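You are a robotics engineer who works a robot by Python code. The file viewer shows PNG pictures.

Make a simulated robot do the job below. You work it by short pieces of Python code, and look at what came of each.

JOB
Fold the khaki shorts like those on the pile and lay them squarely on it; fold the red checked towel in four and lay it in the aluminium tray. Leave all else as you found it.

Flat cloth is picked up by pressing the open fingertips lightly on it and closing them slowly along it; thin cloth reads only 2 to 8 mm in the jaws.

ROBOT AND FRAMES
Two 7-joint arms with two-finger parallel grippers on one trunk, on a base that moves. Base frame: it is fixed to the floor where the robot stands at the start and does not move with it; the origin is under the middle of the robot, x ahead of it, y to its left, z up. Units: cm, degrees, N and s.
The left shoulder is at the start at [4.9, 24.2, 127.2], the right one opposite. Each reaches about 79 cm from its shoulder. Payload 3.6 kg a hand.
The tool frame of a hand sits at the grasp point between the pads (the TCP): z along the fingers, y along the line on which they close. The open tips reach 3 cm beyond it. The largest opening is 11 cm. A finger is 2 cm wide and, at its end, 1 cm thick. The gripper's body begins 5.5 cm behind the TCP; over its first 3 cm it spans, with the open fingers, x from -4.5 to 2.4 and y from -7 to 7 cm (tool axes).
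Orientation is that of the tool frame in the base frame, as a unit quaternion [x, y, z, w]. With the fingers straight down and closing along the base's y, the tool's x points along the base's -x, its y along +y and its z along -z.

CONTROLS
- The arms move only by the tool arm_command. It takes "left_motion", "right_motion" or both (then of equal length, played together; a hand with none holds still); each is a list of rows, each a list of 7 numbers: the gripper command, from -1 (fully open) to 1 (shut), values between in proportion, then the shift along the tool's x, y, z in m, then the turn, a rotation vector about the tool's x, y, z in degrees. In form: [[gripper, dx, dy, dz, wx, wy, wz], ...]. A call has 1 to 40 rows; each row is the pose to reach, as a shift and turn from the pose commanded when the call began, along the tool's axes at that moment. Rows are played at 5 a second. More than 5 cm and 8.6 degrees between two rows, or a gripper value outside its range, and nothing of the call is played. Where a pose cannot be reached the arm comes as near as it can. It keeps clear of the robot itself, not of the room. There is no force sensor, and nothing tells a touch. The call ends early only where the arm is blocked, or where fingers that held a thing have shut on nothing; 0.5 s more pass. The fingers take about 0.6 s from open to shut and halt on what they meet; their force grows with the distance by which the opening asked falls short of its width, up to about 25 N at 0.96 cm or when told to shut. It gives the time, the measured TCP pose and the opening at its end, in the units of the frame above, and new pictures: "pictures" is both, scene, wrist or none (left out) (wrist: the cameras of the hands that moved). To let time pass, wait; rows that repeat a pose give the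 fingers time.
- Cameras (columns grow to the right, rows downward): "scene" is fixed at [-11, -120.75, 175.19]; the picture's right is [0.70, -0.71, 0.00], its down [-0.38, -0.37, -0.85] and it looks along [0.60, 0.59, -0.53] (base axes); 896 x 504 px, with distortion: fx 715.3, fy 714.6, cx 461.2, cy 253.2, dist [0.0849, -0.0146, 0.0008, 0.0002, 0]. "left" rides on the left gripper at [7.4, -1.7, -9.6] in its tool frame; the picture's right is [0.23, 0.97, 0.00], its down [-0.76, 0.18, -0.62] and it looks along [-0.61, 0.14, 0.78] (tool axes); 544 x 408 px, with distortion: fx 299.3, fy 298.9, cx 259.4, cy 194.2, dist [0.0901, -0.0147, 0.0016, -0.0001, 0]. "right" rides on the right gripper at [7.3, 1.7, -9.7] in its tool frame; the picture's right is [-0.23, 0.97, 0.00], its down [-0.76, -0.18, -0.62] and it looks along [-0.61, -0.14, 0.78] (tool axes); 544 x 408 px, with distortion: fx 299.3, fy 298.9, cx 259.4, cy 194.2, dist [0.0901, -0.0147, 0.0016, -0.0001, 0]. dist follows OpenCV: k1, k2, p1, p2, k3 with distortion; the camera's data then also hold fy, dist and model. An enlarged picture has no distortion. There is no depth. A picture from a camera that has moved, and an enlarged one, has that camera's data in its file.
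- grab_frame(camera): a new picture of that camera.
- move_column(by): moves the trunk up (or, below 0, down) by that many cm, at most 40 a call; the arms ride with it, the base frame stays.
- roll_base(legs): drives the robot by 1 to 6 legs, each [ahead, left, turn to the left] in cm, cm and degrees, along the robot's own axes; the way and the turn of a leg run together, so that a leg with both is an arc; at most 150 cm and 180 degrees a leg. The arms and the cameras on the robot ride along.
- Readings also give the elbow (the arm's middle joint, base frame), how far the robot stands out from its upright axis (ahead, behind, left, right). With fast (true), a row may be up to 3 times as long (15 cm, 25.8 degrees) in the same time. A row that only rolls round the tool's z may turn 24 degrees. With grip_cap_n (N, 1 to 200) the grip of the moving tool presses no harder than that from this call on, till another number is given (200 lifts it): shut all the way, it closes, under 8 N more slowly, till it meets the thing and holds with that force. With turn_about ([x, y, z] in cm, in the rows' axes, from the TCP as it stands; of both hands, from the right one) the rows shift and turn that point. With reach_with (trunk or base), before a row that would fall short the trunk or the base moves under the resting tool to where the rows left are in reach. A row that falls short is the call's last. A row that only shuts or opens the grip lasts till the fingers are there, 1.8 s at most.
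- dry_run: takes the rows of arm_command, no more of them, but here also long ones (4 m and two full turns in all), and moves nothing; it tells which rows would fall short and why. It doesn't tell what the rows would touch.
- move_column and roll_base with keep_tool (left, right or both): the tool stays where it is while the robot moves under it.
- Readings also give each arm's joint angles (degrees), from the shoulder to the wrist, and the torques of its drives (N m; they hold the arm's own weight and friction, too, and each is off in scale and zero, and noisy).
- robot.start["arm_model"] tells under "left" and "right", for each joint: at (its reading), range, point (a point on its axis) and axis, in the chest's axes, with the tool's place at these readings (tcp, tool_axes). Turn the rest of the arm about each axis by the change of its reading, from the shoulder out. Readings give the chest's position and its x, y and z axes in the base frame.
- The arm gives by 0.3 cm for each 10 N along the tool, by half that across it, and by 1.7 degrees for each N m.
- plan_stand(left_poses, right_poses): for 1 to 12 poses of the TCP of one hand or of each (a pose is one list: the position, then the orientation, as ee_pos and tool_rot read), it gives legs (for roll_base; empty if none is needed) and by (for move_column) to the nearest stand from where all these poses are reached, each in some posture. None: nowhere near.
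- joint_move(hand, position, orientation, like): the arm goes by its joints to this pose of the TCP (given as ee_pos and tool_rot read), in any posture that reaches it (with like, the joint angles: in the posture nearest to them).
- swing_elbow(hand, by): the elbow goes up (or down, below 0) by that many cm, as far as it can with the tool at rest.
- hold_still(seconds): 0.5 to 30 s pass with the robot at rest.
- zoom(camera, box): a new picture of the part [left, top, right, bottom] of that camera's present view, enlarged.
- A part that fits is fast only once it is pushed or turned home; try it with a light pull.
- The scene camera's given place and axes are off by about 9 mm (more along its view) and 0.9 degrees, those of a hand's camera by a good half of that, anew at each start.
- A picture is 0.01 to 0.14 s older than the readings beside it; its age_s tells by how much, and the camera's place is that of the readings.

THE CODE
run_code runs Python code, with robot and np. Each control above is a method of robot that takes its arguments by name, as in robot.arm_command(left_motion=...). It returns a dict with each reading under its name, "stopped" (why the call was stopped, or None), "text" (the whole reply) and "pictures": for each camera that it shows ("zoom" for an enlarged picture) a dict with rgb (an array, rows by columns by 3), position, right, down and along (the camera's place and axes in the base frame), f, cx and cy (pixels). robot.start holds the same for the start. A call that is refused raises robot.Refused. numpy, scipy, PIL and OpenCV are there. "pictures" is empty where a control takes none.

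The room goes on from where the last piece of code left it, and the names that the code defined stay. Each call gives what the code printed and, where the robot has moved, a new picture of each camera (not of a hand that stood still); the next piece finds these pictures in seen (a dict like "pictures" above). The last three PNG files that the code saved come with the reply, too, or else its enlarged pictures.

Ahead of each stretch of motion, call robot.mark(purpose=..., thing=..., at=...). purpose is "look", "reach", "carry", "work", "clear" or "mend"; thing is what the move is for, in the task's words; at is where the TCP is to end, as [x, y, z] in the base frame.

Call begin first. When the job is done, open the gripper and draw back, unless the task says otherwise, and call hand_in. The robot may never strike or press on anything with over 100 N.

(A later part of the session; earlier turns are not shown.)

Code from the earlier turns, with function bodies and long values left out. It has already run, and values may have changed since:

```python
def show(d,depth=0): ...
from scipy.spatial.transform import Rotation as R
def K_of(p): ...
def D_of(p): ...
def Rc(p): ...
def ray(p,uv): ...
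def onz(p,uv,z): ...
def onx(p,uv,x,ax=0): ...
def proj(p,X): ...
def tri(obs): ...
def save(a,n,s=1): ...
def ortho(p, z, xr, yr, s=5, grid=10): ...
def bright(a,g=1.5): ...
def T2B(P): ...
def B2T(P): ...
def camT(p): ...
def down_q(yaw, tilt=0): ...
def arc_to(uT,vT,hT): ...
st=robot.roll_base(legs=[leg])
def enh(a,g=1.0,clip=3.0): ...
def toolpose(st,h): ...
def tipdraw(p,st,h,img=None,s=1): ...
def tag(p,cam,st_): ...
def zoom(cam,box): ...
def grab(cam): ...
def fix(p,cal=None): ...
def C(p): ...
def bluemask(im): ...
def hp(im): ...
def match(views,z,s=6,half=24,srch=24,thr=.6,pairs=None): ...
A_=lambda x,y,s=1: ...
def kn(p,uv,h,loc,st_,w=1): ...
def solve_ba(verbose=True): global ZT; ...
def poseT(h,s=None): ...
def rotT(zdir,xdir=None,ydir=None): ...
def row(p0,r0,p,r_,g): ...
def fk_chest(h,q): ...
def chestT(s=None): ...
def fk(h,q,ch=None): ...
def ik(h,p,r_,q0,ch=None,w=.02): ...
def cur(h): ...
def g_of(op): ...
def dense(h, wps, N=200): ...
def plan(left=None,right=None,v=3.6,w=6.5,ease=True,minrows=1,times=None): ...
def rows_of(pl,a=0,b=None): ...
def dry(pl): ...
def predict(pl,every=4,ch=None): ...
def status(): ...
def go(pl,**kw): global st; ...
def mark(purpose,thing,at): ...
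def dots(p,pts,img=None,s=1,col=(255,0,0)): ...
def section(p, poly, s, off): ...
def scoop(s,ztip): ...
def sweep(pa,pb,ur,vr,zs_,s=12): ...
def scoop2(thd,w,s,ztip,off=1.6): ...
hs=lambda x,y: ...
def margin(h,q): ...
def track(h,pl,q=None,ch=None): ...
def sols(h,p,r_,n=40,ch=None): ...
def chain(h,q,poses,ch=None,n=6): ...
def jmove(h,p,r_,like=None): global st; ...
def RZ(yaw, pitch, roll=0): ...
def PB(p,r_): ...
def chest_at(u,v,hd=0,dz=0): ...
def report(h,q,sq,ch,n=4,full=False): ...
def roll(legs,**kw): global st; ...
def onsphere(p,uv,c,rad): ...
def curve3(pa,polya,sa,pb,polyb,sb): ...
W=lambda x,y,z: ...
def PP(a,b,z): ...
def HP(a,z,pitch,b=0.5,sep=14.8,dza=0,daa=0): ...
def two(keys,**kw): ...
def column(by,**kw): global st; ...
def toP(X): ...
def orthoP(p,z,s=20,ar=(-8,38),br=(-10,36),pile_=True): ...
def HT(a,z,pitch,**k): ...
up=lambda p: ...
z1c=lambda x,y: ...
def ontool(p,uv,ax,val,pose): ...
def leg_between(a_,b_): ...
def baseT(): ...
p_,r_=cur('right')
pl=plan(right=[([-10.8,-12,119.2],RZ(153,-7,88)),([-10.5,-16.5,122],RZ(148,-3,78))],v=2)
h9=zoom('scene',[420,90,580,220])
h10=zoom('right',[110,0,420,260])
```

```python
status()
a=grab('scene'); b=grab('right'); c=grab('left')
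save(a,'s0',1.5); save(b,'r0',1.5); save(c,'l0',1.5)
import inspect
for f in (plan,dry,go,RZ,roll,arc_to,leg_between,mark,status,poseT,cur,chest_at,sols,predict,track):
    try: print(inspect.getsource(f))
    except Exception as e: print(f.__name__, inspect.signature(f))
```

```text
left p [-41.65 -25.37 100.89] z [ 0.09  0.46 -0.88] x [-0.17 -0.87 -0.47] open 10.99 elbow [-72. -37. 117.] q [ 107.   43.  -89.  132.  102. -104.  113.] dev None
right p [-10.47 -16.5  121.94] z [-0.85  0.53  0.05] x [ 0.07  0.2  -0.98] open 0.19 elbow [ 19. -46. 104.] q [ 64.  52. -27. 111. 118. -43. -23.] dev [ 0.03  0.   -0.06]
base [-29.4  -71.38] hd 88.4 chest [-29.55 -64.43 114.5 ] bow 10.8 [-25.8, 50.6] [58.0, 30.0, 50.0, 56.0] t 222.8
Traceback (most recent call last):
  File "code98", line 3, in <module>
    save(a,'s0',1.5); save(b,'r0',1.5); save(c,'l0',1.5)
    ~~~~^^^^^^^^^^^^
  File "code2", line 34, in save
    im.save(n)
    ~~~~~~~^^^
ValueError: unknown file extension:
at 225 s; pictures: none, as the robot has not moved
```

```python
import inspect
print(type(a))
save(a['rgb'] if isinstance(a,dict) else a,'s0.png',1.5); save(b['rgb'],'r0.png',1.5); save(c['rgb'],'l0.png',1.5)
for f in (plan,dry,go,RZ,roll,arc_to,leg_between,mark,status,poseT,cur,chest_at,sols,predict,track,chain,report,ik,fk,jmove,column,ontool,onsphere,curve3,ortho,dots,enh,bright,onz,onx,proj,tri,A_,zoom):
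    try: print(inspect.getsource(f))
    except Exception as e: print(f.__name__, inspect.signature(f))
```

```text
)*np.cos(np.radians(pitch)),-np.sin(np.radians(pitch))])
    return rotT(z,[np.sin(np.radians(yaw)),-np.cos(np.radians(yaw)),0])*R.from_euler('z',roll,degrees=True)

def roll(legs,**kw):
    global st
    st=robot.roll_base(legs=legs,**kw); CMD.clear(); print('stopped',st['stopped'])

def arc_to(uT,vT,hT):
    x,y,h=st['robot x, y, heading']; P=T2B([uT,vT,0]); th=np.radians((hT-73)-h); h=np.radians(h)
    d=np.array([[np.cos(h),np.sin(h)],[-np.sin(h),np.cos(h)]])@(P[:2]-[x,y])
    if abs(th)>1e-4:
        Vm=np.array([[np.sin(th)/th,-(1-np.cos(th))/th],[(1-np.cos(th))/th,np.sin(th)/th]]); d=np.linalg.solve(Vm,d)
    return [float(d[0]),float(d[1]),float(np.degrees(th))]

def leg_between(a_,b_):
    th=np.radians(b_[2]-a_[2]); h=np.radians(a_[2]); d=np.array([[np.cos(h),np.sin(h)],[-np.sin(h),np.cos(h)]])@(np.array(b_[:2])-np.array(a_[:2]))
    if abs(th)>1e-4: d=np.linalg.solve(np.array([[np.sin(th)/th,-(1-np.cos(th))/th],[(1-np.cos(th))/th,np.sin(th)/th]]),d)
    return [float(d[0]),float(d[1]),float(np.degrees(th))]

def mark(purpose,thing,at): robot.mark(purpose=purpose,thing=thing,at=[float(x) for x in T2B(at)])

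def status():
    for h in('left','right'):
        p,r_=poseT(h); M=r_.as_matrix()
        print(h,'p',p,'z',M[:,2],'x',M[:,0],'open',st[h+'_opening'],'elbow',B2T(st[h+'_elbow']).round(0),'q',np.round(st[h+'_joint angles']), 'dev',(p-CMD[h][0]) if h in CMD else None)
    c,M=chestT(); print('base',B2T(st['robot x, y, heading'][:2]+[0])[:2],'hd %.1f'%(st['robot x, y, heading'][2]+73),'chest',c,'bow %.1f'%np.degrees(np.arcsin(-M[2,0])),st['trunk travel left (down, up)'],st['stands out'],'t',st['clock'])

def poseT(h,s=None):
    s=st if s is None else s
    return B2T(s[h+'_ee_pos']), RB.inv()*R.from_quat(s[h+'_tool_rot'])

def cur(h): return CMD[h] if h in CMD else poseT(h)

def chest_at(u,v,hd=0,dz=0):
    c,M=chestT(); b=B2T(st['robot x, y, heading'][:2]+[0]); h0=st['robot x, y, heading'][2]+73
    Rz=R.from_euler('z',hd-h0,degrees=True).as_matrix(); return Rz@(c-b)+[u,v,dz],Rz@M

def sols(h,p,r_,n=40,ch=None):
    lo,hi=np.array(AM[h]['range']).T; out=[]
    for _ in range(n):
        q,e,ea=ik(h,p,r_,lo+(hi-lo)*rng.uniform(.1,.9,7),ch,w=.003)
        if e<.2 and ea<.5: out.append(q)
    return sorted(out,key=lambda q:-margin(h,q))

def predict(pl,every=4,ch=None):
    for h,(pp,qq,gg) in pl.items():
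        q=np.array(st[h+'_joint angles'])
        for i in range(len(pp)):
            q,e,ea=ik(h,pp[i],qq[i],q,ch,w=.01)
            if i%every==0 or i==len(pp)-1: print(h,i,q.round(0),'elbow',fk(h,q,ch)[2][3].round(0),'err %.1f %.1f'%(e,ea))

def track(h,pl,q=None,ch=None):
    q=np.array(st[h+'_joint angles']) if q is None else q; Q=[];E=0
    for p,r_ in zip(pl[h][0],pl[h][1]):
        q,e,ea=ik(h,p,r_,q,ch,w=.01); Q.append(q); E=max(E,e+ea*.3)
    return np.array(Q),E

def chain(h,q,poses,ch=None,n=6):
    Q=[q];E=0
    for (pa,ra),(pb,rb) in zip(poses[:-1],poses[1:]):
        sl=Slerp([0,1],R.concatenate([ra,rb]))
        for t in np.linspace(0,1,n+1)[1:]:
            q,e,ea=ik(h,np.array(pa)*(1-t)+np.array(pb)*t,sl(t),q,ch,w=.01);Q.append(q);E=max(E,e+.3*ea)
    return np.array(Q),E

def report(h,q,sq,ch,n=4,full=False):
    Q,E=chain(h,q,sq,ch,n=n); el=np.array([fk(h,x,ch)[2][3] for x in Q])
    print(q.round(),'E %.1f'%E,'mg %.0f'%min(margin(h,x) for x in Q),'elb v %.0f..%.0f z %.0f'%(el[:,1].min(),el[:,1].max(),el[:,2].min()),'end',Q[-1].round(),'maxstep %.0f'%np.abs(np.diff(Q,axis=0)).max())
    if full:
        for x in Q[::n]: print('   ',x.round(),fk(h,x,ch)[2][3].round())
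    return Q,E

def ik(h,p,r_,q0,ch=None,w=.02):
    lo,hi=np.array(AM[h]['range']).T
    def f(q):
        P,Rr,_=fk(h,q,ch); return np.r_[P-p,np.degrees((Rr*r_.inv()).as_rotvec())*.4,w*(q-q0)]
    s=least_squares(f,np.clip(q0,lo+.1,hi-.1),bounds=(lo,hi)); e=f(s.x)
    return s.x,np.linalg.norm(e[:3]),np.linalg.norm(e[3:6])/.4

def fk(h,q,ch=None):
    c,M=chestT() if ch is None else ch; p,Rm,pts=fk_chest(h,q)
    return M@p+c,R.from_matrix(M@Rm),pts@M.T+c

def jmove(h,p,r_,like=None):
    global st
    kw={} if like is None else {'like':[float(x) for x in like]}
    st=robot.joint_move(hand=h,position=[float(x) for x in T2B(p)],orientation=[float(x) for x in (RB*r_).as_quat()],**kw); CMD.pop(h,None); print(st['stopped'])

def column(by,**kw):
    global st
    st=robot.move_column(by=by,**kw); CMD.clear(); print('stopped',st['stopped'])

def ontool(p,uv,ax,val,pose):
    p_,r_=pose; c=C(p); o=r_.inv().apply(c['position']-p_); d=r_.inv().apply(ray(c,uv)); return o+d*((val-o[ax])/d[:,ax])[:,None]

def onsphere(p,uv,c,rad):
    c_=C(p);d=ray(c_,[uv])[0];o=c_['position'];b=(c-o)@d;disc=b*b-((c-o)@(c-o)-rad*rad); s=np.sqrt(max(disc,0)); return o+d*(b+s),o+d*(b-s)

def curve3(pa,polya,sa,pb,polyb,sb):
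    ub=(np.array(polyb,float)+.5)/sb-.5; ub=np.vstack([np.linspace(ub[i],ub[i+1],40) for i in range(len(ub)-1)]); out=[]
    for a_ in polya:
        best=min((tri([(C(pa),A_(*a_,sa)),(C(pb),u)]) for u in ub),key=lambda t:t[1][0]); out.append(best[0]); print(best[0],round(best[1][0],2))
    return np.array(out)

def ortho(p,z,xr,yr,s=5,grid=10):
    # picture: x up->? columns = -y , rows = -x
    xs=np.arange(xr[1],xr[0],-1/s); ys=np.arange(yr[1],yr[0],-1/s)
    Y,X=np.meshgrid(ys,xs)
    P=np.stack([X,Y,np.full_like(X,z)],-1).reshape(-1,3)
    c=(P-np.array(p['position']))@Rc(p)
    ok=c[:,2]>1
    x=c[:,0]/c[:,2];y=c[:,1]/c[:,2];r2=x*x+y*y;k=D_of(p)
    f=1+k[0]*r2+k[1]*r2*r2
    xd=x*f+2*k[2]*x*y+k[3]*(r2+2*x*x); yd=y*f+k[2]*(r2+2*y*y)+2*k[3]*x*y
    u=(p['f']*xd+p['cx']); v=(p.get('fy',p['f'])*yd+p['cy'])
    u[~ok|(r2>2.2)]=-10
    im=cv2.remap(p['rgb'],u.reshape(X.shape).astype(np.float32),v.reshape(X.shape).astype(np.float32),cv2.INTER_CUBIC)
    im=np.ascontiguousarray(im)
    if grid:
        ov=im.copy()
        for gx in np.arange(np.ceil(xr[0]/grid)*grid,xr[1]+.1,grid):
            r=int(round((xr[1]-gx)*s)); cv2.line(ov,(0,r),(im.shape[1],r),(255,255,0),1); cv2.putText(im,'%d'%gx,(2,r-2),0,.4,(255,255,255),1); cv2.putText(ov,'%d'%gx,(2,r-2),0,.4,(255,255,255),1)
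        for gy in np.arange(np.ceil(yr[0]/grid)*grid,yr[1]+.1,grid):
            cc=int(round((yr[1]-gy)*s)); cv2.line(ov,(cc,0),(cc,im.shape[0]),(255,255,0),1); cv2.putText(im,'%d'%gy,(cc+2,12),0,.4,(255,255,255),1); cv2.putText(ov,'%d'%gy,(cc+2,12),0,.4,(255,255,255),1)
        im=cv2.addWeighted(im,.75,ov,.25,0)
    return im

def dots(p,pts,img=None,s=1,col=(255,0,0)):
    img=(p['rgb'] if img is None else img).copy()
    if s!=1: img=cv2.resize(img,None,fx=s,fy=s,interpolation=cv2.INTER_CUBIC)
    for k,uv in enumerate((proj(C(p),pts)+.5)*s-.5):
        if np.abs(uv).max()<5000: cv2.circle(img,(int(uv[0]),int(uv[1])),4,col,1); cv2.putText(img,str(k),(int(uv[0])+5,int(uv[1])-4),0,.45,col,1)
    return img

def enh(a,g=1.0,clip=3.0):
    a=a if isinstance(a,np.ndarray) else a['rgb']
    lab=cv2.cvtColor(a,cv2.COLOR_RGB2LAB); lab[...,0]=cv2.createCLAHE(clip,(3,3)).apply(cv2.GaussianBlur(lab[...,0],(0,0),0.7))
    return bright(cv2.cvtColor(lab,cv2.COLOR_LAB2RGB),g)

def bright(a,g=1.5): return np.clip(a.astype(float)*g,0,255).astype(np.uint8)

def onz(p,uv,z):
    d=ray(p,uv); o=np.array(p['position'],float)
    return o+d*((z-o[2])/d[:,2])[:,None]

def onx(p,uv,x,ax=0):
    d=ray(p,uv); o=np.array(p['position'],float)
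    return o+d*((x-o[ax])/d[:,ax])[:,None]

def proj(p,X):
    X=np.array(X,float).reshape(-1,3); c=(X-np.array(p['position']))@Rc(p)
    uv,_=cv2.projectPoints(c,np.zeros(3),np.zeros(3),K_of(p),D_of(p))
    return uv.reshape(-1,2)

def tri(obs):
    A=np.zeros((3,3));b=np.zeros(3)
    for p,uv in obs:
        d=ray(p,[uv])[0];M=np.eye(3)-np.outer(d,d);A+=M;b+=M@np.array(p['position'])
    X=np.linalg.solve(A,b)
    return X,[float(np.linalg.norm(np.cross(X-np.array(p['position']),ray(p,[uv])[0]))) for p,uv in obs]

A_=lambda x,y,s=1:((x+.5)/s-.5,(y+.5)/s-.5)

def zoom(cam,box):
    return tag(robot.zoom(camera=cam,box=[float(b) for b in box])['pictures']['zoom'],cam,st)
at 225 s; pictures: s0.png, r0.png, l0.png
```

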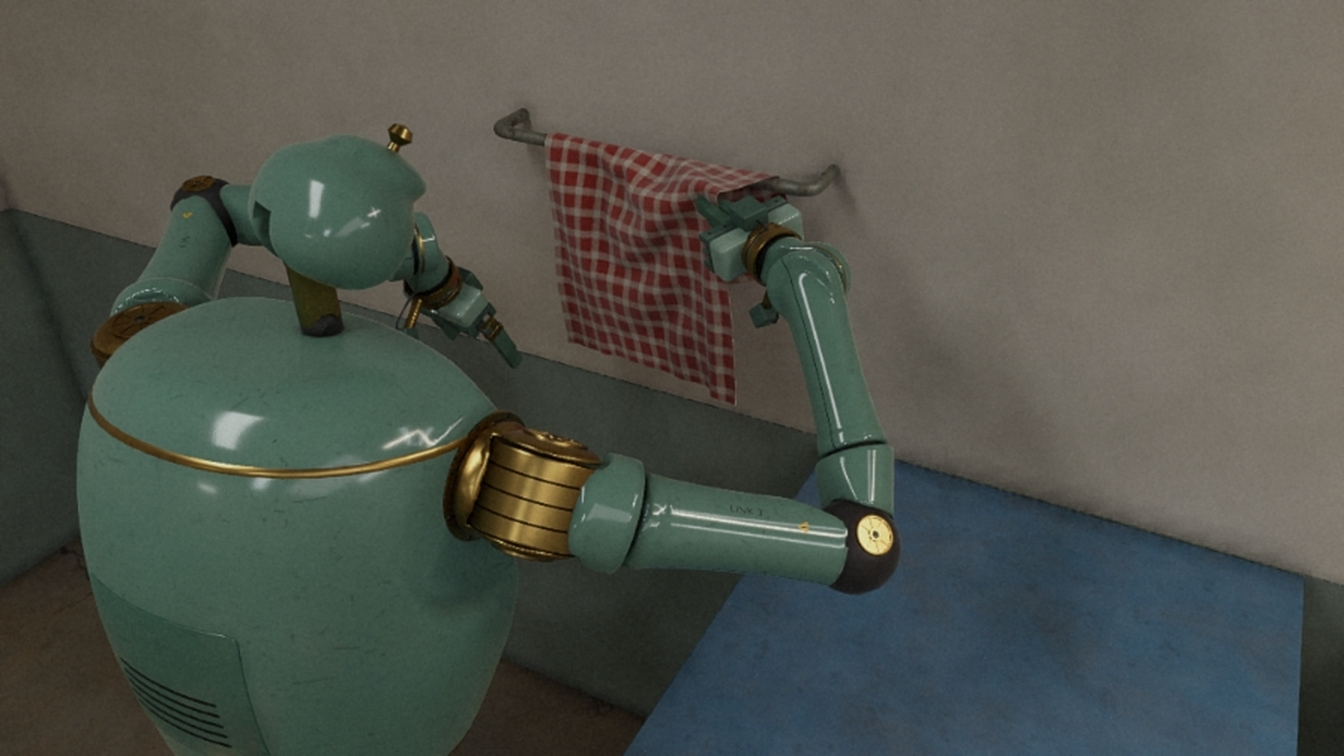

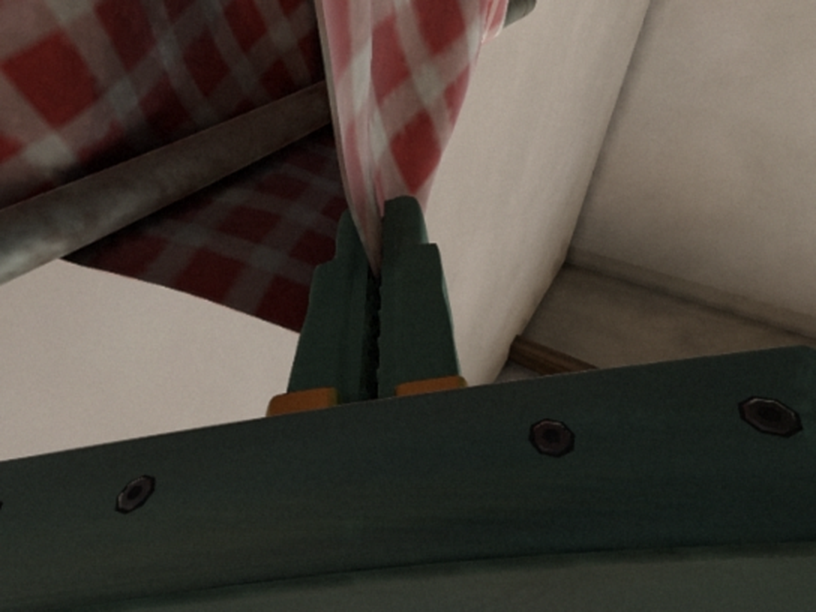

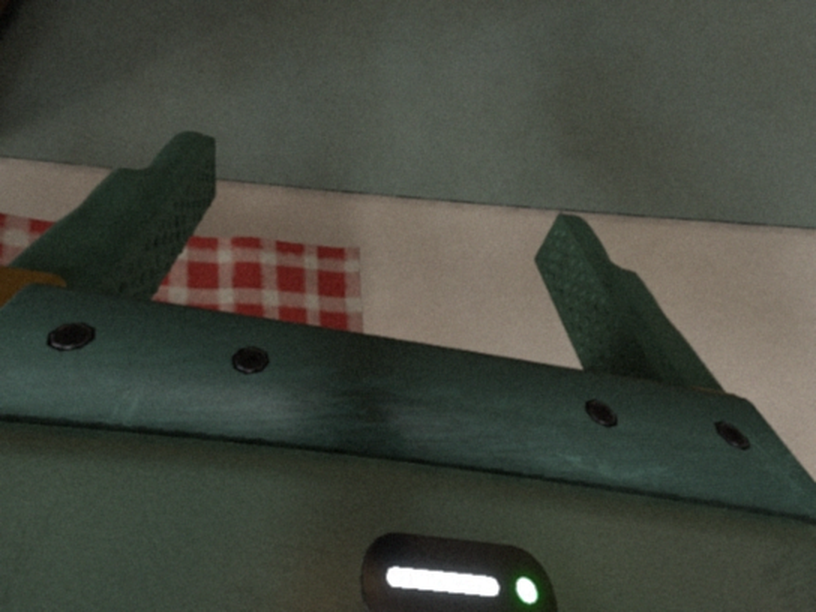

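```python
qR=np.array(st['right_joint angles']); qL=np.array(st['left_joint angles'])
p0,r0=poseT('right')
pull=[(p0,r0),((-10,-21,127),RZ(138,3,110)),((-8,-27,136),RZ(122,12,160)),((-8,-30,142),RZ(108,20,180))]
Q,E=report('right',qR,pull,None,full=True)
# same pose relative to robot at heading 0
def rel(p,r_,b0,b1):
    Rz=R.from_euler('z',b1[2]-b0[2],degrees=True)
    return Rz.apply(np.array(p,float)-[b0[0],b0[1],0])+[b1[0],b1[1],0],Rz*r_
b0=baseT(); print(b0)
for b1 in [(-26,-70,0),(-24,-66,0)]:
  for dz in (0,):
    ch=chest_at(b1[0],b1[1],b1[2],dz)
    s0=rel(*pull[-1],b0,b1); print(s0[0])
    seq=[s0,((28,-68,138),RZ(10,30,180)),((32,-80,128),RZ(0,55,250)),((39,-80.5,113),RZ(0,65,270)),((53,-80.5,99),RZ(0,65,270)),((47,-80.5,92),RZ(0,65,270)),((41,-80.5,85),RZ(0,62,270))]
    report('right',Q[-1],seq,ch,full=True)
    sl=rel(*poseT('left'),b0,b1); print(sl[0])
    seq=[sl,((20,-64,110),RZ(-10,15,90)),((27,-67,111),RZ(-10,10,90)),((32,-56,125),RZ(0,50,160)),((39,-56,113),RZ(0,65,180)),((53,-56,99),RZ(0,65,180)),((47,-56,92),RZ(0,65,180)),((41,-56,85),RZ(0,62,180))]
    report('left',qL,seq,ch,full=True)
```

```text
[ 64.  52. -27. 111. 118. -43. -23.] E 0.0 mg 0 elb v -49..-46 z 104 end [ 141.   53.  -59.  113.  122. -107.  172.] maxstep 25
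    [ 64.  52. -27. 111. 118. -43. -23.] [ 19. -46. 104.]
    [ 80.  64. -36. 123. 100. -45.  44.] [ 22. -49. 111.]
    [114.  63. -44. 123. 108. -80. 130.] [ 22. -49. 120.]
    [ 141.   53.  -59.  113.  122. -107.  172.] [ 18. -49. 129.]
[np.float64(-29.404898705721553), np.float64(-71.38188868407906), 88.4]
[ 15.96 -90.24 142.  ]
[ 141.   53.  -59.  113.  122. -107.  172.] E 16.0 mg 0 elb v -117..-89 z 104 end [  85.   -5. -130.    2.  164.  -55.  172.] maxstep 56
    [ 141.   53.  -59.  113.  122. -107.  172.] [  -2. -117.  129.]
    [ 167.    7. -115.   80.  124.  -70.  172.] [ -3. -95. 142.]
    [ 167.   19. -147.   86.  164.  -44.  172.] [  -3. -102.  141.]
    [ 144.   23. -147.   85.  164.  -24.  172.] [   6. -105.  133.]
    [  99.   -4. -129.    2.  164.  -58.  172.] [ 14. -90. 111.]
    [  93.   -4. -129.    2.  164.  -59.  172.] [ 13. -89. 108.]
    [  85.   -5. -130.    2.  164.  -55.  172.] [ 12. -89. 104.]
[ 19.65 -56.48 100.89]
[ 107.   43.  -89.  132.  102. -104.  113.] E 2.8 mg 1 elb v -51..-26 z 108 end [ 90.  23. -96.  73.  79. -72. -10.] maxstep 31
    [ 107.   43.  -89.  132.  102. -104.  113.] [  7. -26. 117.]
    [ 109.   27.  -95.  143.   67. -130.  147.] [ 12. -34. 118.]
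    [ 109.   24.  -98.  128.   50. -112.  135.] [ 12. -35. 118.]
    [ 132.   30.  -85.   92.  118. -110.   27.] [  7. -32. 129.]
    [ 116.   23.  -84.   73.  115. -108.   -6.] [ 12. -36. 122.]
    [102.  -4. -84.  11.  99. -76. -52.] [ 14. -51. 115.]
    [ 96.  12. -90.  47.  94. -78. -29.] [ 14. -42. 111.]
    [ 90.  23. -96.  73.  79. -72. -10.] [ 12. -36. 108.]
[ 17.96 -86.24 142.  ]
[ 141.   53.  -59.  113.  122. -107.  172.] E 15.8 mg 0 elb v -113..-91 z 117 end [ 111.   20. -147.   71.  164.  -13.  172.] maxstep 25
    [ 141.   53.  -59.  113.  122. -107.  172.] [  -0. -113.  129.]
    [ 170.   15. -115.   89.  124.  -70.  172.] [ -3. -95. 143.]
    [ 169.   24. -147.   87.  164.  -50.  172.] [  -2. -101.  140.]
    [ 146.   29. -147.   86.  164.  -30.  172.] [   7. -103.  132.]
    [ 118.   13. -147.   50.  164.  -30.  172.] [ 15. -95. 121.]
    [ 116.   17. -147.   63.  164.  -22.  172.] [ 15. -98. 120.]
    [ 111.   20. -147.   71.  164.  -13.  172.] [ 15. -99. 117.]
[ 21.65 -52.48 100.89]
[ 107.   43.  -89.  132.  102. -104.  113.] E 1.6 mg 2 elb v -49..-22 z 108 end [ 90.  19. -96.  76.  78. -76.  -2.] maxstep 33
    [ 107.   43.  -89.  132.  102. -104.  113.] [  9. -22. 117.]
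    [ 116.   16.  -99.  141.   79. -137.  162.] [ 15. -36. 122.]
    [ 115.   15. -102.  126.   59. -118.  146.] [ 15. -36. 121.]
    [ 133.   25.  -85.   93.  120. -113.   34.] [ 10. -31. 130.]
    [ 116.   19.  -83.   76.  116. -111.    2.] [ 14. -34. 122.]
    [102.  -8. -84.  12.  97. -79. -46.] [ 15. -49. 115.]
    [ 96.  10. -90.  53.  92. -81. -20.] [ 16. -39. 111.]
    [ 90.  19. -96.  76.  78. -76.  -2.] [ 15. -34. 108.]
at 225 s; pictures: none, as the robot has not moved
```

```python
pull=[(p0,r0),((-10,-21,127),RZ(140,5,95)),((-9,-26,134),RZ(132,18,110)),((-9,-29,139),RZ(125,35,115))]
Q,E=report('right',qR,pull,None,full=True)
b1=(-25,-68,0)
for dz in (0,13,22):
    print('dz',dz)
    ch=chest_at(b1[0],b1[1],b1[2],dz)
    s0=rel(*pull[-1],b0,b1); s0=(s0[0]+[0,0,dz],s0[1]); print(s0[0])
    seq=[s0,((21,-82,138+dz*.5),RZ(25,65,80)),((24,-76,136),RZ(0,75,-10)),((26,-72,134),RZ(-30,70,-100)),((28,-70,134),RZ(-45,55,-170)),((32,-80,128),RZ(-10,65,-105)),((39,-80.5,113+dz),RZ(0,65,-90))]
    Q2,E=report('right',Q[-1],seq,ch,full=True)
ch=chest_at(b1[0],b1[1],b1[2],0)
report('right',Q2[-1],[((39,-80.5,113),RZ(0,65,-90)),((53,-80.5,99),RZ(0,60,-90)),((47,-80.5,92),RZ(0,60,-90)),((41,-80.5,85),RZ(0,62,-90))],ch,full=True)
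print(proj(C(a),[(28,-70,134),(28,-70,106),(28,-70,91),(25,-58,134),(25,-58,106),(25,-58,91),(10,-45,134),(10,-45,106),(10,-45,91)]))
print(C(a)['position'])
```

```text
[ 64.  52. -27. 111. 118. -43. -23.] E 0.0 mg 22 elb v -48..-46 z 104 end [ 137.   51.  -59.  103.  140. -109.   89.] maxstep 13
    [ 64.  52. -27. 111. 118. -43. -23.] [ 19. -46. 104.]
    [ 81.  63. -35. 121. 106. -49.  26.] [ 22. -48. 111.]
    [111.  61. -44. 118. 119. -79.  66.] [ 21. -48. 119.]
    [ 137.   51.  -59.  103.  140. -109.   89.] [ 18. -47. 128.]
dz 0
[ 17.94 -87.21 139.  ]
[ 137.   51.  -59.  103.  140. -109.   89.] E 2.8 mg 0 elb v -115..-82 z 122 end [ 115.   23.  -82.   76.  115. -111.  -92.] maxstep 16
    [ 137.   51.  -59.  103.  140. -109.   89.] [   0. -115.  128.]
    [ 150.   29.  -82.   77.  164. -134.   72.] [   2. -104.  136.]
    [ 147.   14.  -85.   64.  164. -141.   10.] [  5. -97. 137.]
    [ 146.    2.  -89.   53.  164. -148.  -50.] [  6. -90. 137.]
    [ 147.  -12.  -95.   37.  164. -161. -104.] [  5. -82. 135.]
    [ 136.   19.  -85.   70.  142. -132.  -86.] [  9. -99. 132.]
    [ 115.   23.  -82.   76.  115. -111.  -92.] [  13. -101.  122.]
dz 13
[ 17.94 -87.21 152.  ]
[ 137.   51.  -59.  103.  140. -109.   89.] E 0.0 mg 0 elb v -115..-89 z 126 end [  96.   15.  -48.   76.  107. -143.  -81.] maxstep 15
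    [ 137.   51.  -59.  103.  140. -109.   89.] [   0. -115.  141.]
    [ 139.   34.  -75.   91.  158. -132.   79.] [   5. -107.  145.]
    [ 123.   20.  -68.   88.  161. -153.   36.] [  12. -100.  140.]
    [ 123.    9.  -72.   80.  162. -164.  -16.] [ 13. -94. 140.]
    [ 129.   -0.  -85.   72.  157. -164.  -76.] [ 11. -89. 142.]
    [ 105.   22.  -62.   92.  130. -150.  -64.] [  14. -101.  131.]
    [  96.   15.  -48.   76.  107. -143.  -81.] [ 15. -98. 126.]
dz 22
[ 17.94 -87.21 161.  ]
[ 137.   51.  -59.  103.  140. -109.   89.] E 0.0 mg 0 elb v -115..-90 z 130 end [  92.   11.  -40.   76.  107. -153.  -77.] maxstep 14
    [ 137.   51.  -59.  103.  140. -109.   89.] [   0. -115.  150.]
    [ 134.   38.  -73.  101.  151. -126.   79.] [   6. -109.  151.]
    [ 111.   23.  -68.  101.  146. -144.   34.] [  13. -102.  142.]
    [ 108.   11.  -70.   92.  152. -164.  -10.] [ 15. -95. 141.]
    [ 116.    2.  -84.   83.  148. -164.  -68.] [ 14. -90. 145.]
    [  86.   21.  -54.   99.  118. -154.  -62.] [  13. -101.  130.]
    [  92.   11.  -40.   76.  107. -153.  -77.] [ 15. -96. 134.]
[  92.   11.  -40.   76.  107. -153.  -77.] E 0.4 mg 11 elb v -99..-87 z 98 end [  66.   17.  -54.   76.   61.  -97. -107.] maxstep 29
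    [  92.   11.  -40.   76.  107. -153.  -77.] [ 15. -96. 112.]
    [  97.   -5.  -50.   15.   63.  -79. -139.] [ 15. -87. 114.]
    [  77.   11.  -52.   59.   63.  -95. -116.] [ 13. -95. 103.]
    [  66.   17.  -54.   76.   61.  -97. -107.] [ 10. -99.  98.]
[[600.82 306.47]
 [577.89 502.49]
 [569.02 582.22]
 [608.48 238.08]
 [586.37 422.78]
 [577.6  499.82]
 [526.17 163.17]
 [518.46 331.24]
 [515.32 403.46]]
[  40.99 -123.41  175.06]
at 225 s; pictures: none, as the robot has not moved
```

```python
mark('carry','red checked towel',(-9,-29,155))
pl=plan(right=[((-10,-21,127),RZ(140,5,95),1),((-9,-26,134),RZ(132,16,112),1),((-9,-29,140),RZ(125,28,122),1)],v=3.0)
if dry(pl): go(pl)
status()
```

```text
12 rows: every row is in reach
left p [-41.64 -25.36 100.89] z [ 0.09  0.46 -0.88] x [-0.17 -0.87 -0.47] open 10.99 elbow [-72. -37. 117.] q [ 107.   43.  -89.  132.  102. -104.  113.] dev None
right p [ -9.1  -29.   139.98] z [-0.5   0.73 -0.47] x [-0.21 -0.63 -0.75] open 0.19 elbow [ 19. -47. 127.] q [ 134.   53.  -55.  106.  133. -102.   95.] dev [-0.1   0.   -0.02]
base [-29.4  -71.38] hd 88.4 chest [-29.56 -64.4  114.5 ] bow 10.8 [-25.8, 50.6] [49.0, 30.0, 50.0, 55.0] t 227.8
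at 228 s; pictures: scene, right
```

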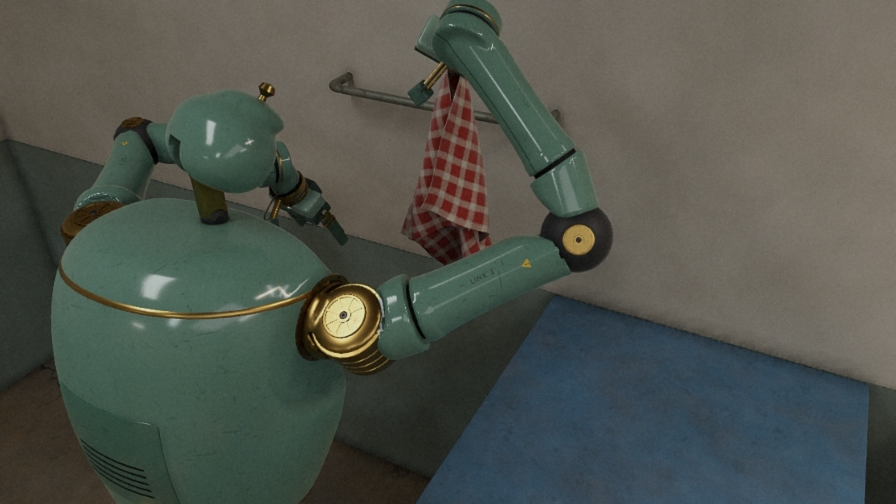

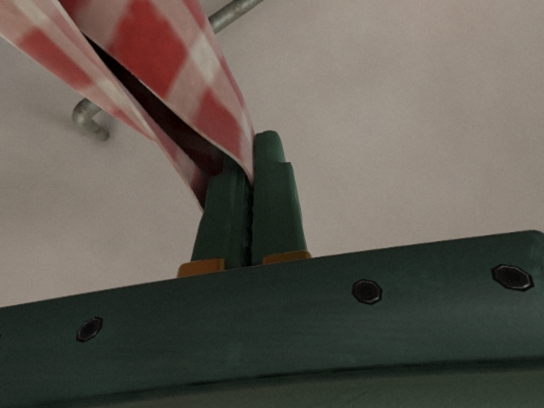

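```python
z1=zoom('scene',[340,50,560,290]); save(bright(z1['rgb'],1.4),'z1.png'); print(z1['rgb'].shape)
l=grab('left'); save(bright(l['rgb'],1.3),'l.png',1.5)
r=grab('right'); save(bright(r['rgb'],1.3),'r.png',1.5)
```

```text
(506, 896, 3)
at 233 s; pictures: z1.png, l.png, r.png
```

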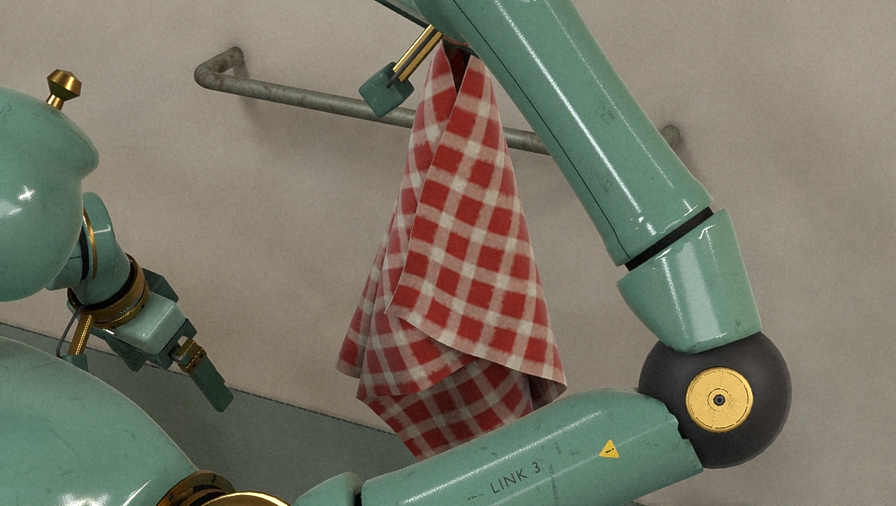

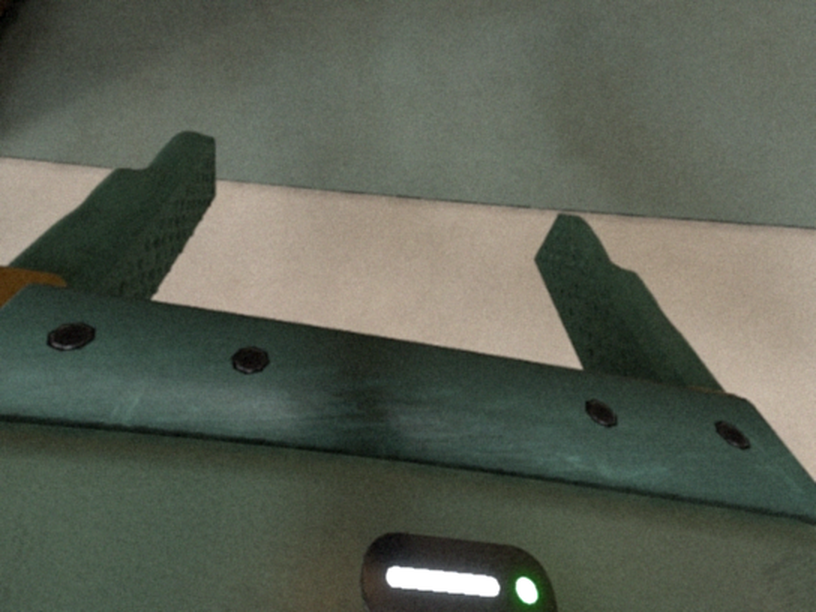

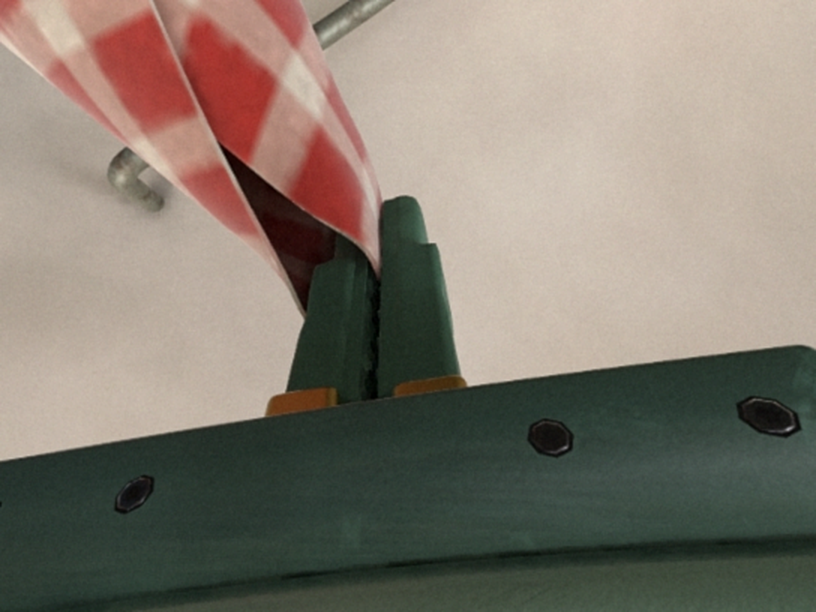

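```python
qR=np.array(st['right_joint angles']); qL=np.array(st['left_joint angles'])
b0=baseT(); b1=(-25,-68,0)
for dz in (15,22,28):
    print('dz',dz)
    ch=chest_at(b1[0],b1[1],b1[2],dz)
    s0=rel(*poseT('right'),b0,b1); s0=(s0[0]+[0,0,dz],s0[1]); print(s0[0])
    seq=[s0,((20,-75,140+dz*.3),RZ(35,55,110)),((22,-60,130),RZ(35,80,60)),((22,-58,130),RZ(35,89,0)),((22,-58,130),RZ(35,80,-90))]
    Q2,E=report('right',qR,seq,ch,full=True)
    sl=rel(*poseT('left'),b0,b1); sl=(sl[0]+[0,0,dz],sl[1]); print(sl[0])
    seq=[sl,((12,-48,103),RZ(-45,15,90)),((19,-55,103),RZ(-45,10,90))]
    report('left',qL,seq,ch,full=True)
```

```text
dz 15
[ 17.94 -87.11 154.98]
[ 134.   53.  -55.  106.  133. -102.   95.] E 0.0 mg 0 elb v -115..-83 z 133 end [ 104.  -11.  -54.   74.  148. -164.  -61.] maxstep 22
    [ 134.   53.  -55.  106.  133. -102.   95.] [   0. -115.  142.]
    [ 135.   32.  -71.  102.  141. -112.  100.] [   6. -106.  146.]
    [ 119.   -0.  -75.   78.  142. -126.   61.] [ 13. -89. 139.]
    [ 114.  -11.  -66.   63.  153. -151.   14.] [ 13. -83. 137.]
    [ 104.  -11.  -54.   74.  148. -164.  -61.] [ 14. -83. 133.]
[ 20.66 -54.47 115.89]
[ 107.   43.  -89.  132.  102. -104.  113.] E 3.4 mg 0 elb v -24..-13 z 118 end [ 61.  63. -97. 128. -50. -35. 122.] maxstep 60
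    [ 107.   43.  -89.  132.  102. -104.  113.] [  8. -24. 132.]
    [  56.   82. -100.  137.  -66.  -30.  132.] [-11. -13. 124.]
    [ 61.  63. -97. 128. -50. -35. 122.] [ -3. -17. 118.]
dz 22
[ 17.94 -87.11 161.98]
[ 134.   53.  -55.  106.  133. -102.   95.] E 0.0 mg 0 elb v -115..-83 z 133 end [  91.  -11.  -54.   82.  138. -164.  -61.] maxstep 23
    [ 134.   53.  -55.  106.  133. -102.   95.] [   0. -115.  149.]
    [ 129.   35.  -71.  111.  134. -107.  101.] [   7. -107.  150.]
    [ 111.    1.  -78.   86.  131. -118.   60.] [ 15. -90. 142.]
    [ 105.   -9.  -69.   71.  141. -141.   10.] [ 14. -84. 139.]
    [  91.  -11.  -54.   82.  138. -164.  -61.] [ 14. -84. 133.]
[ 20.66 -54.47 122.89]
[ 107.   43.  -89.  132.  102. -104.  113.] E 1.7 mg 0 elb v -24..-14 z 123 end [  60.   56. -106.  115.  -65.  -41.  140.] maxstep 58
    [ 107.   43.  -89.  132.  102. -104.  113.] [  8. -24. 139.]
    [  58.   72. -111.  125.  -76.  -40.  145.] [ -8. -15. 127.]
    [  60.   56. -106.  115.  -65.  -41.  140.] [ -2. -19. 123.]
dz 28
[ 17.94 -87.11 167.98]
[ 134.   53.  -55.  106.  133. -102.   95.] E 0.0 mg 2 elb v -115..-84 z 133 end [  81.  -11.  -54.   85.  127. -162.  -66.] maxstep 18
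    [ 134.   53.  -55.  106.  133. -102.   95.] [   0. -115.  155.]
    [ 124.   37.  -72.  117.  128. -104.  103.] [   8. -108.  154.]
    [ 104.    2.  -82.   89.  122. -113.   59.] [ 15. -90. 144.]
    [  98.   -7.  -73.   76.  131. -133.    5.] [ 15. -85. 142.]
    [  81.  -11.  -54.   85.  127. -162.  -66.] [ 13. -84. 133.]
[ 20.66 -54.47 128.89]
[ 107.   43.  -89.  132.  102. -104.  113.] E 0.1 mg 0 elb v -24..-15 z 126 end [  59.   49. -112.  103.  -73.  -49.  153.] maxstep 52
    [ 107.   43.  -89.  132.  102. -104.  113.] [  8. -24. 145.]
    [  57.   63. -118.  112.  -79.  -50.  154.] [ -5. -17. 130.]
    [  59.   49. -112.  103.  -73.  -49.  153.] [ -0. -22. 126.]
at 233 s; pictures: none, as the robot has not moved
```

```python
mark('carry','red checked towel',(17,-90,157))
column(17)
roll([arc_to(-26,-71,0)])
status()
```

```text
stopped None
stopped None
left p [ 19.28 -57.7  117.91] z [ 0.46 -0.08 -0.88] x [-0.87  0.15 -0.47] open 10.99 elbow [  3. -28. 136.] q [104.  41. -95. 122.  99. -94. 102.] dev None
right p [ 16.47 -90.45 157.01] z [ 0.71  0.52 -0.47] x [-0.63  0.19 -0.75] open 0.19 elbow [  -5. -118.  144.] q [126.  51. -60. 100. 129. -96.  86.] dev None
base [-26.27 -70.82] hd 0.0 chest [-24.15 -70.8  131.44] bow 3.3 [-42.8, 33.5] [49.0, 31.0, 49.0, 54.0] t 240.4
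at 241 s; pictures: scene, right, left
```

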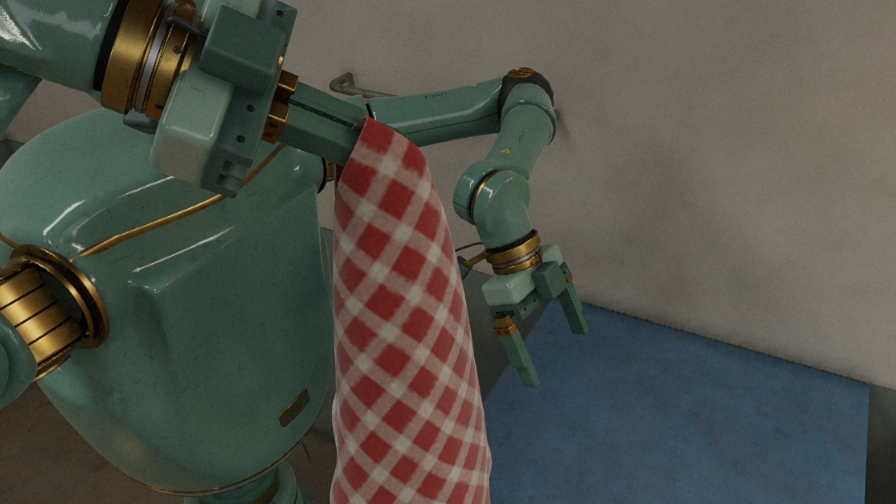

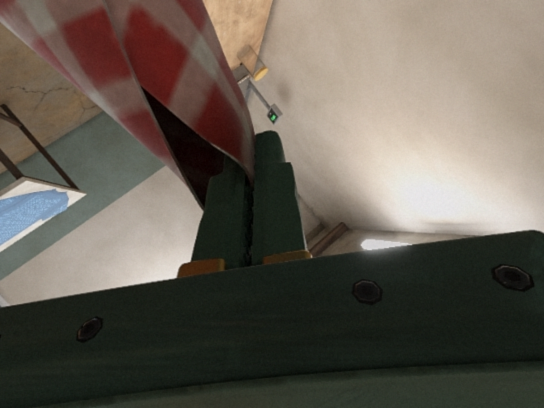

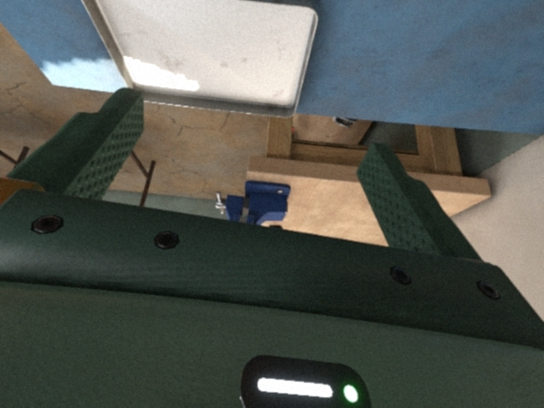

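```python
Lt2=grab('left')
pl=plan(right=[((20,-80,149),RZ(36,48,122),1),((25,-67,138),RZ(36,74,120),1),((27,-61,133),RZ(36,87,115),1)],
        left=[((16,-51,116),RZ(-22,52,90),-1),((14,-46,111),RZ(-35,38,90),-1),((14,-45,108),RZ(-42,28,90),-1)],v=3.0,w=5.5)
dry(pl); predict(pl,3)
save(ortho(C(Lt2),83,(25,70),(-100,-40),12,5),'o.png')
```

```text
16 rows: right hand would fall short: row 15, 16 (row 15: joint 2 at its end (1 is at the shoulder); short by 1.1 cm and 2.0 degrees; no clear posture reaches the last pose from here; it does with the base 7.1 cm ahead and 7.1 to the left; it does with the tool turned by [-9.0, -29.0, 1.0] degrees about the base axes; with reach_with the robot looks for a place from which the rows are in reach)
left 0 [103.  43. -95. 124.  98. -94. 101.] elbow [  2. -28. 135.] err 0.0 0.0
left 3 [ 98.  56. -93. 133.  87. -86.  90.] elbow [ -2. -22. 133.] err 0.0 0.0
left 6 [ 92.  69. -93. 139.  75. -72.  75.] elbow [ -8. -19. 131.] err 0.0 0.0
left 9 [ 85.  80. -95. 140.  61. -52.  60.] elbow [-14. -16. 130.] err 0.0 0.0
left 12 [ 79.  85. -99. 136.  46. -29.  48.] elbow [-17. -16. 130.] err 0.0 0.0
left 15 [ 70.  86. -98. 130.  23. -10.  52.] elbow [-18. -16. 129.] err 0.0 0.1
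right 0 [126.  50. -61. 100. 129. -97.  87.] elbow [  -4. -117.  144.] err 0.0 0.0
right 3 [ 126.   40.  -69.   97.  130. -101.   93.] elbow [  -1. -113.  146.] err 0.0 0.0
right 6 [ 126.   28.  -76.   89.  133. -105.   96.] elbow [   2. -107.  147.] err 0.0 0.0
right 9 [ 123.   14.  -81.   74.  138. -110.   95.] elbow [   4. -100.  147.] err 0.0 0.0
right 12 [ 119.   -6.  -85.   47.  145. -120.   89.] elbow [  5. -89. 145.] err 0.0 0.0
right 15 [ 116.  -23.  -89.   19.  150. -127.   79.] elbow [  3. -80. 142.] err 1.3 2.7
at 245 s; pictures: scene, o.png
```

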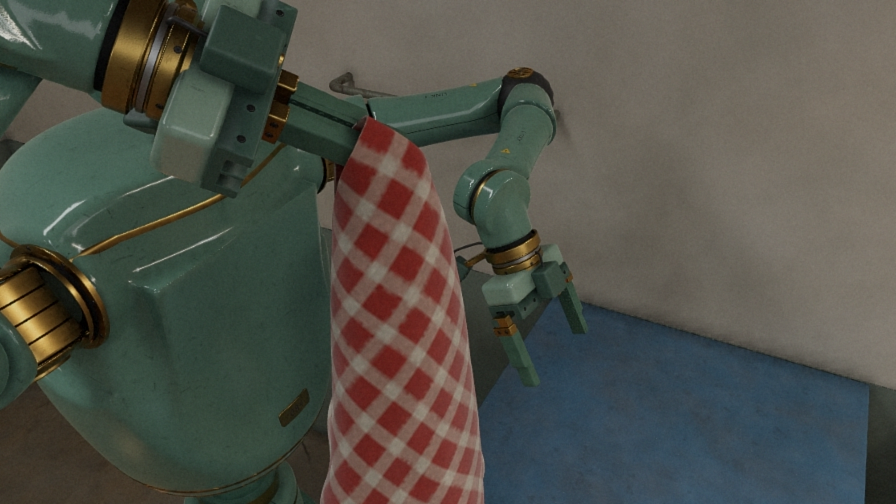

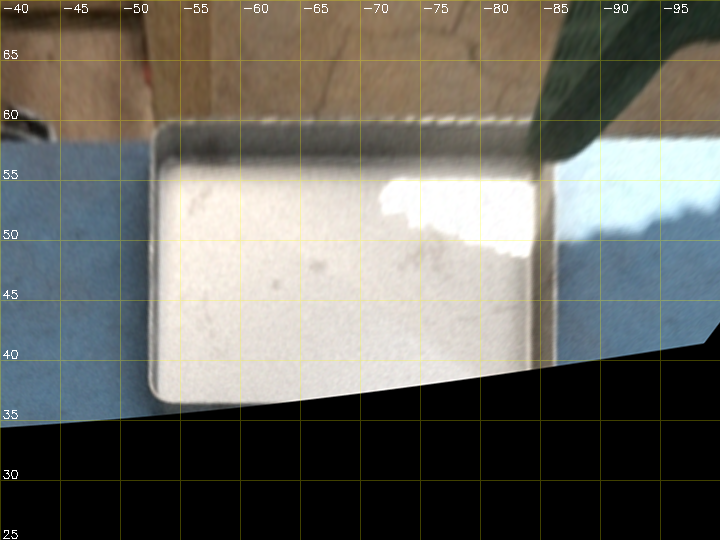

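```python
pl=plan(right=[((17.5,-81,149),RZ(36,48,122),1),((19,-70,139),RZ(36,74,120),1),((20,-65,135),RZ(36,87,115),1)],
        left=[((15,-51,116),RZ(-28,52,90),-1),((12,-46,112),RZ(-48,38,90),-1),((11,-45,109),RZ(-58,28,90),-1)],v=3.0,w=5.5)
predict(pl,4)
mark('carry','red checked towel',(20,-65,135))
if dry(pl): go(pl)
status()
```

```text
left 0 [103.  43. -95. 124.  98. -93. 101.] elbow [  2. -27. 135.] err 0.0 0.0
left 4 [ 94.  66. -92. 138.  82. -76.  74.] elbow [ -7. -19. 132.] err 0.0 0.0
left 8 [ 86.  85. -95. 139.  76. -41.  31.] elbow [-17. -16. 130.] err 0.0 0.0
left 12 [  78.   90. -102.  129.  130.  -18.  -55.] elbow [-19. -15. 130.] err 0.0 0.2
left 13 [  77.   90. -103.  127.  142.  -18.  -69.] elbow [-19. -15. 130.] err 0.0 0.1
right 0 [126.  50. -61. 100. 129. -97.  87.] elbow [  -5. -117.  144.] err 0.0 0.0
right 4 [ 128.   37.  -72.   98.  134. -103.   98.] elbow [  -1. -112.  147.] err 0.0 0.0
right 8 [ 127.   19.  -82.   86.  143. -110.  102.] elbow [   3. -102.  148.] err 0.0 0.0
right 12 [ 123.   -2.  -90.   60.  157. -123.   98.] elbow [  5. -91. 147.] err 0.0 0.0
right 13 [ 122.   -5.  -90.   57.  158. -125.   97.] elbow [  5. -89. 146.] err 0.0 0.0
14 rows: every row is in reach
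left p [ 10.99 -45.03 109.03] z [ 0.47 -0.75 -0.47] x [-0.25  0.4  -0.88] open 10.99 elbow [-19. -15. 130.] q [ 74.  90. -99. 127. 143. -18. -69.] dev [-0.01 -0.03  0.03]
right p [ 19.96 -64.92 134.98] z [ 0.04  0.03 -1.  ] x [-0.98 -0.19 -0.05] open 0.19 elbow [  5. -90. 146.] q [ 123.   -4.  -91.   57.  159. -124.   96.] dev [-0.04  0.08 -0.02]
base [-26.28 -70.82] hd 0.1 chest [-24.16 -70.77 131.44] bow 3.3 [-42.8, 33.5] [51.0, 31.0, 62.0, 30.0] t 248.4
at 249 s; pictures: scene, right, left
```

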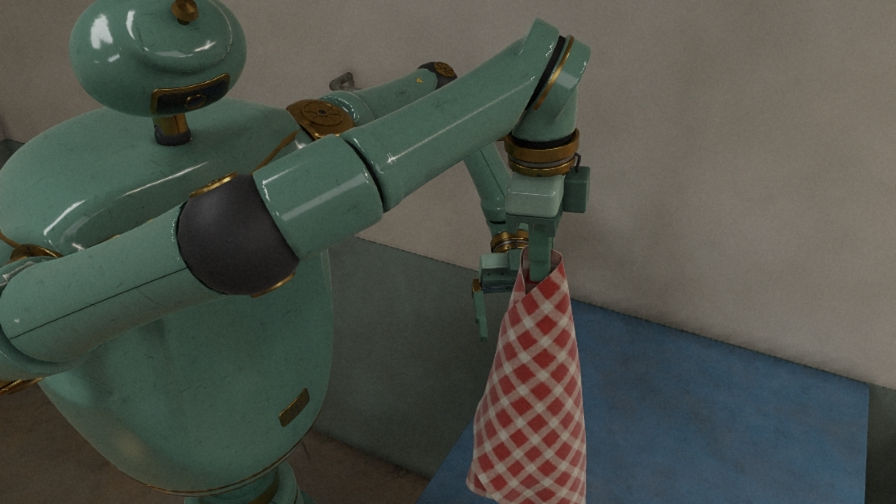

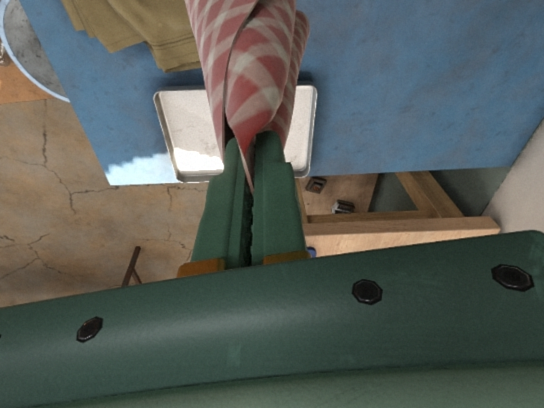

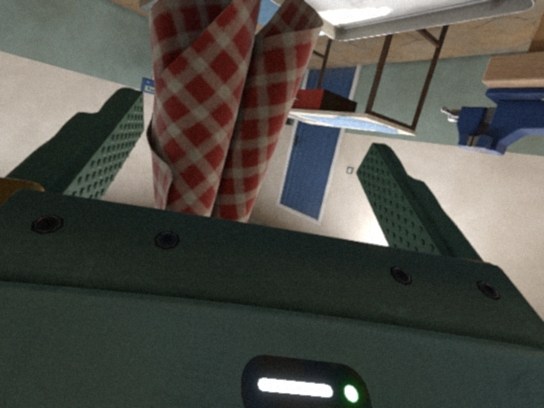

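```python
Sc=grab('scene'); Rc1=grab('right'); Lc1=grab('left')
z1=zoom('scene',[400,235,660,504]); save(bright(z1['rgb'],1.5),'z1.png',1.4)
z2=zoom('right',[130,0,390,200]); save(bright(z2['rgb'],1.3),'z2.png',1.6)
z3=zoom('left',[90,0,390,230]); save(np.ascontiguousarray(bright(z3['rgb'],1.8)[::-1,::-1]),'z3.png',1.6)
```

```text
at 253 s; pictures: z1.png, z2.png, z3.png
```

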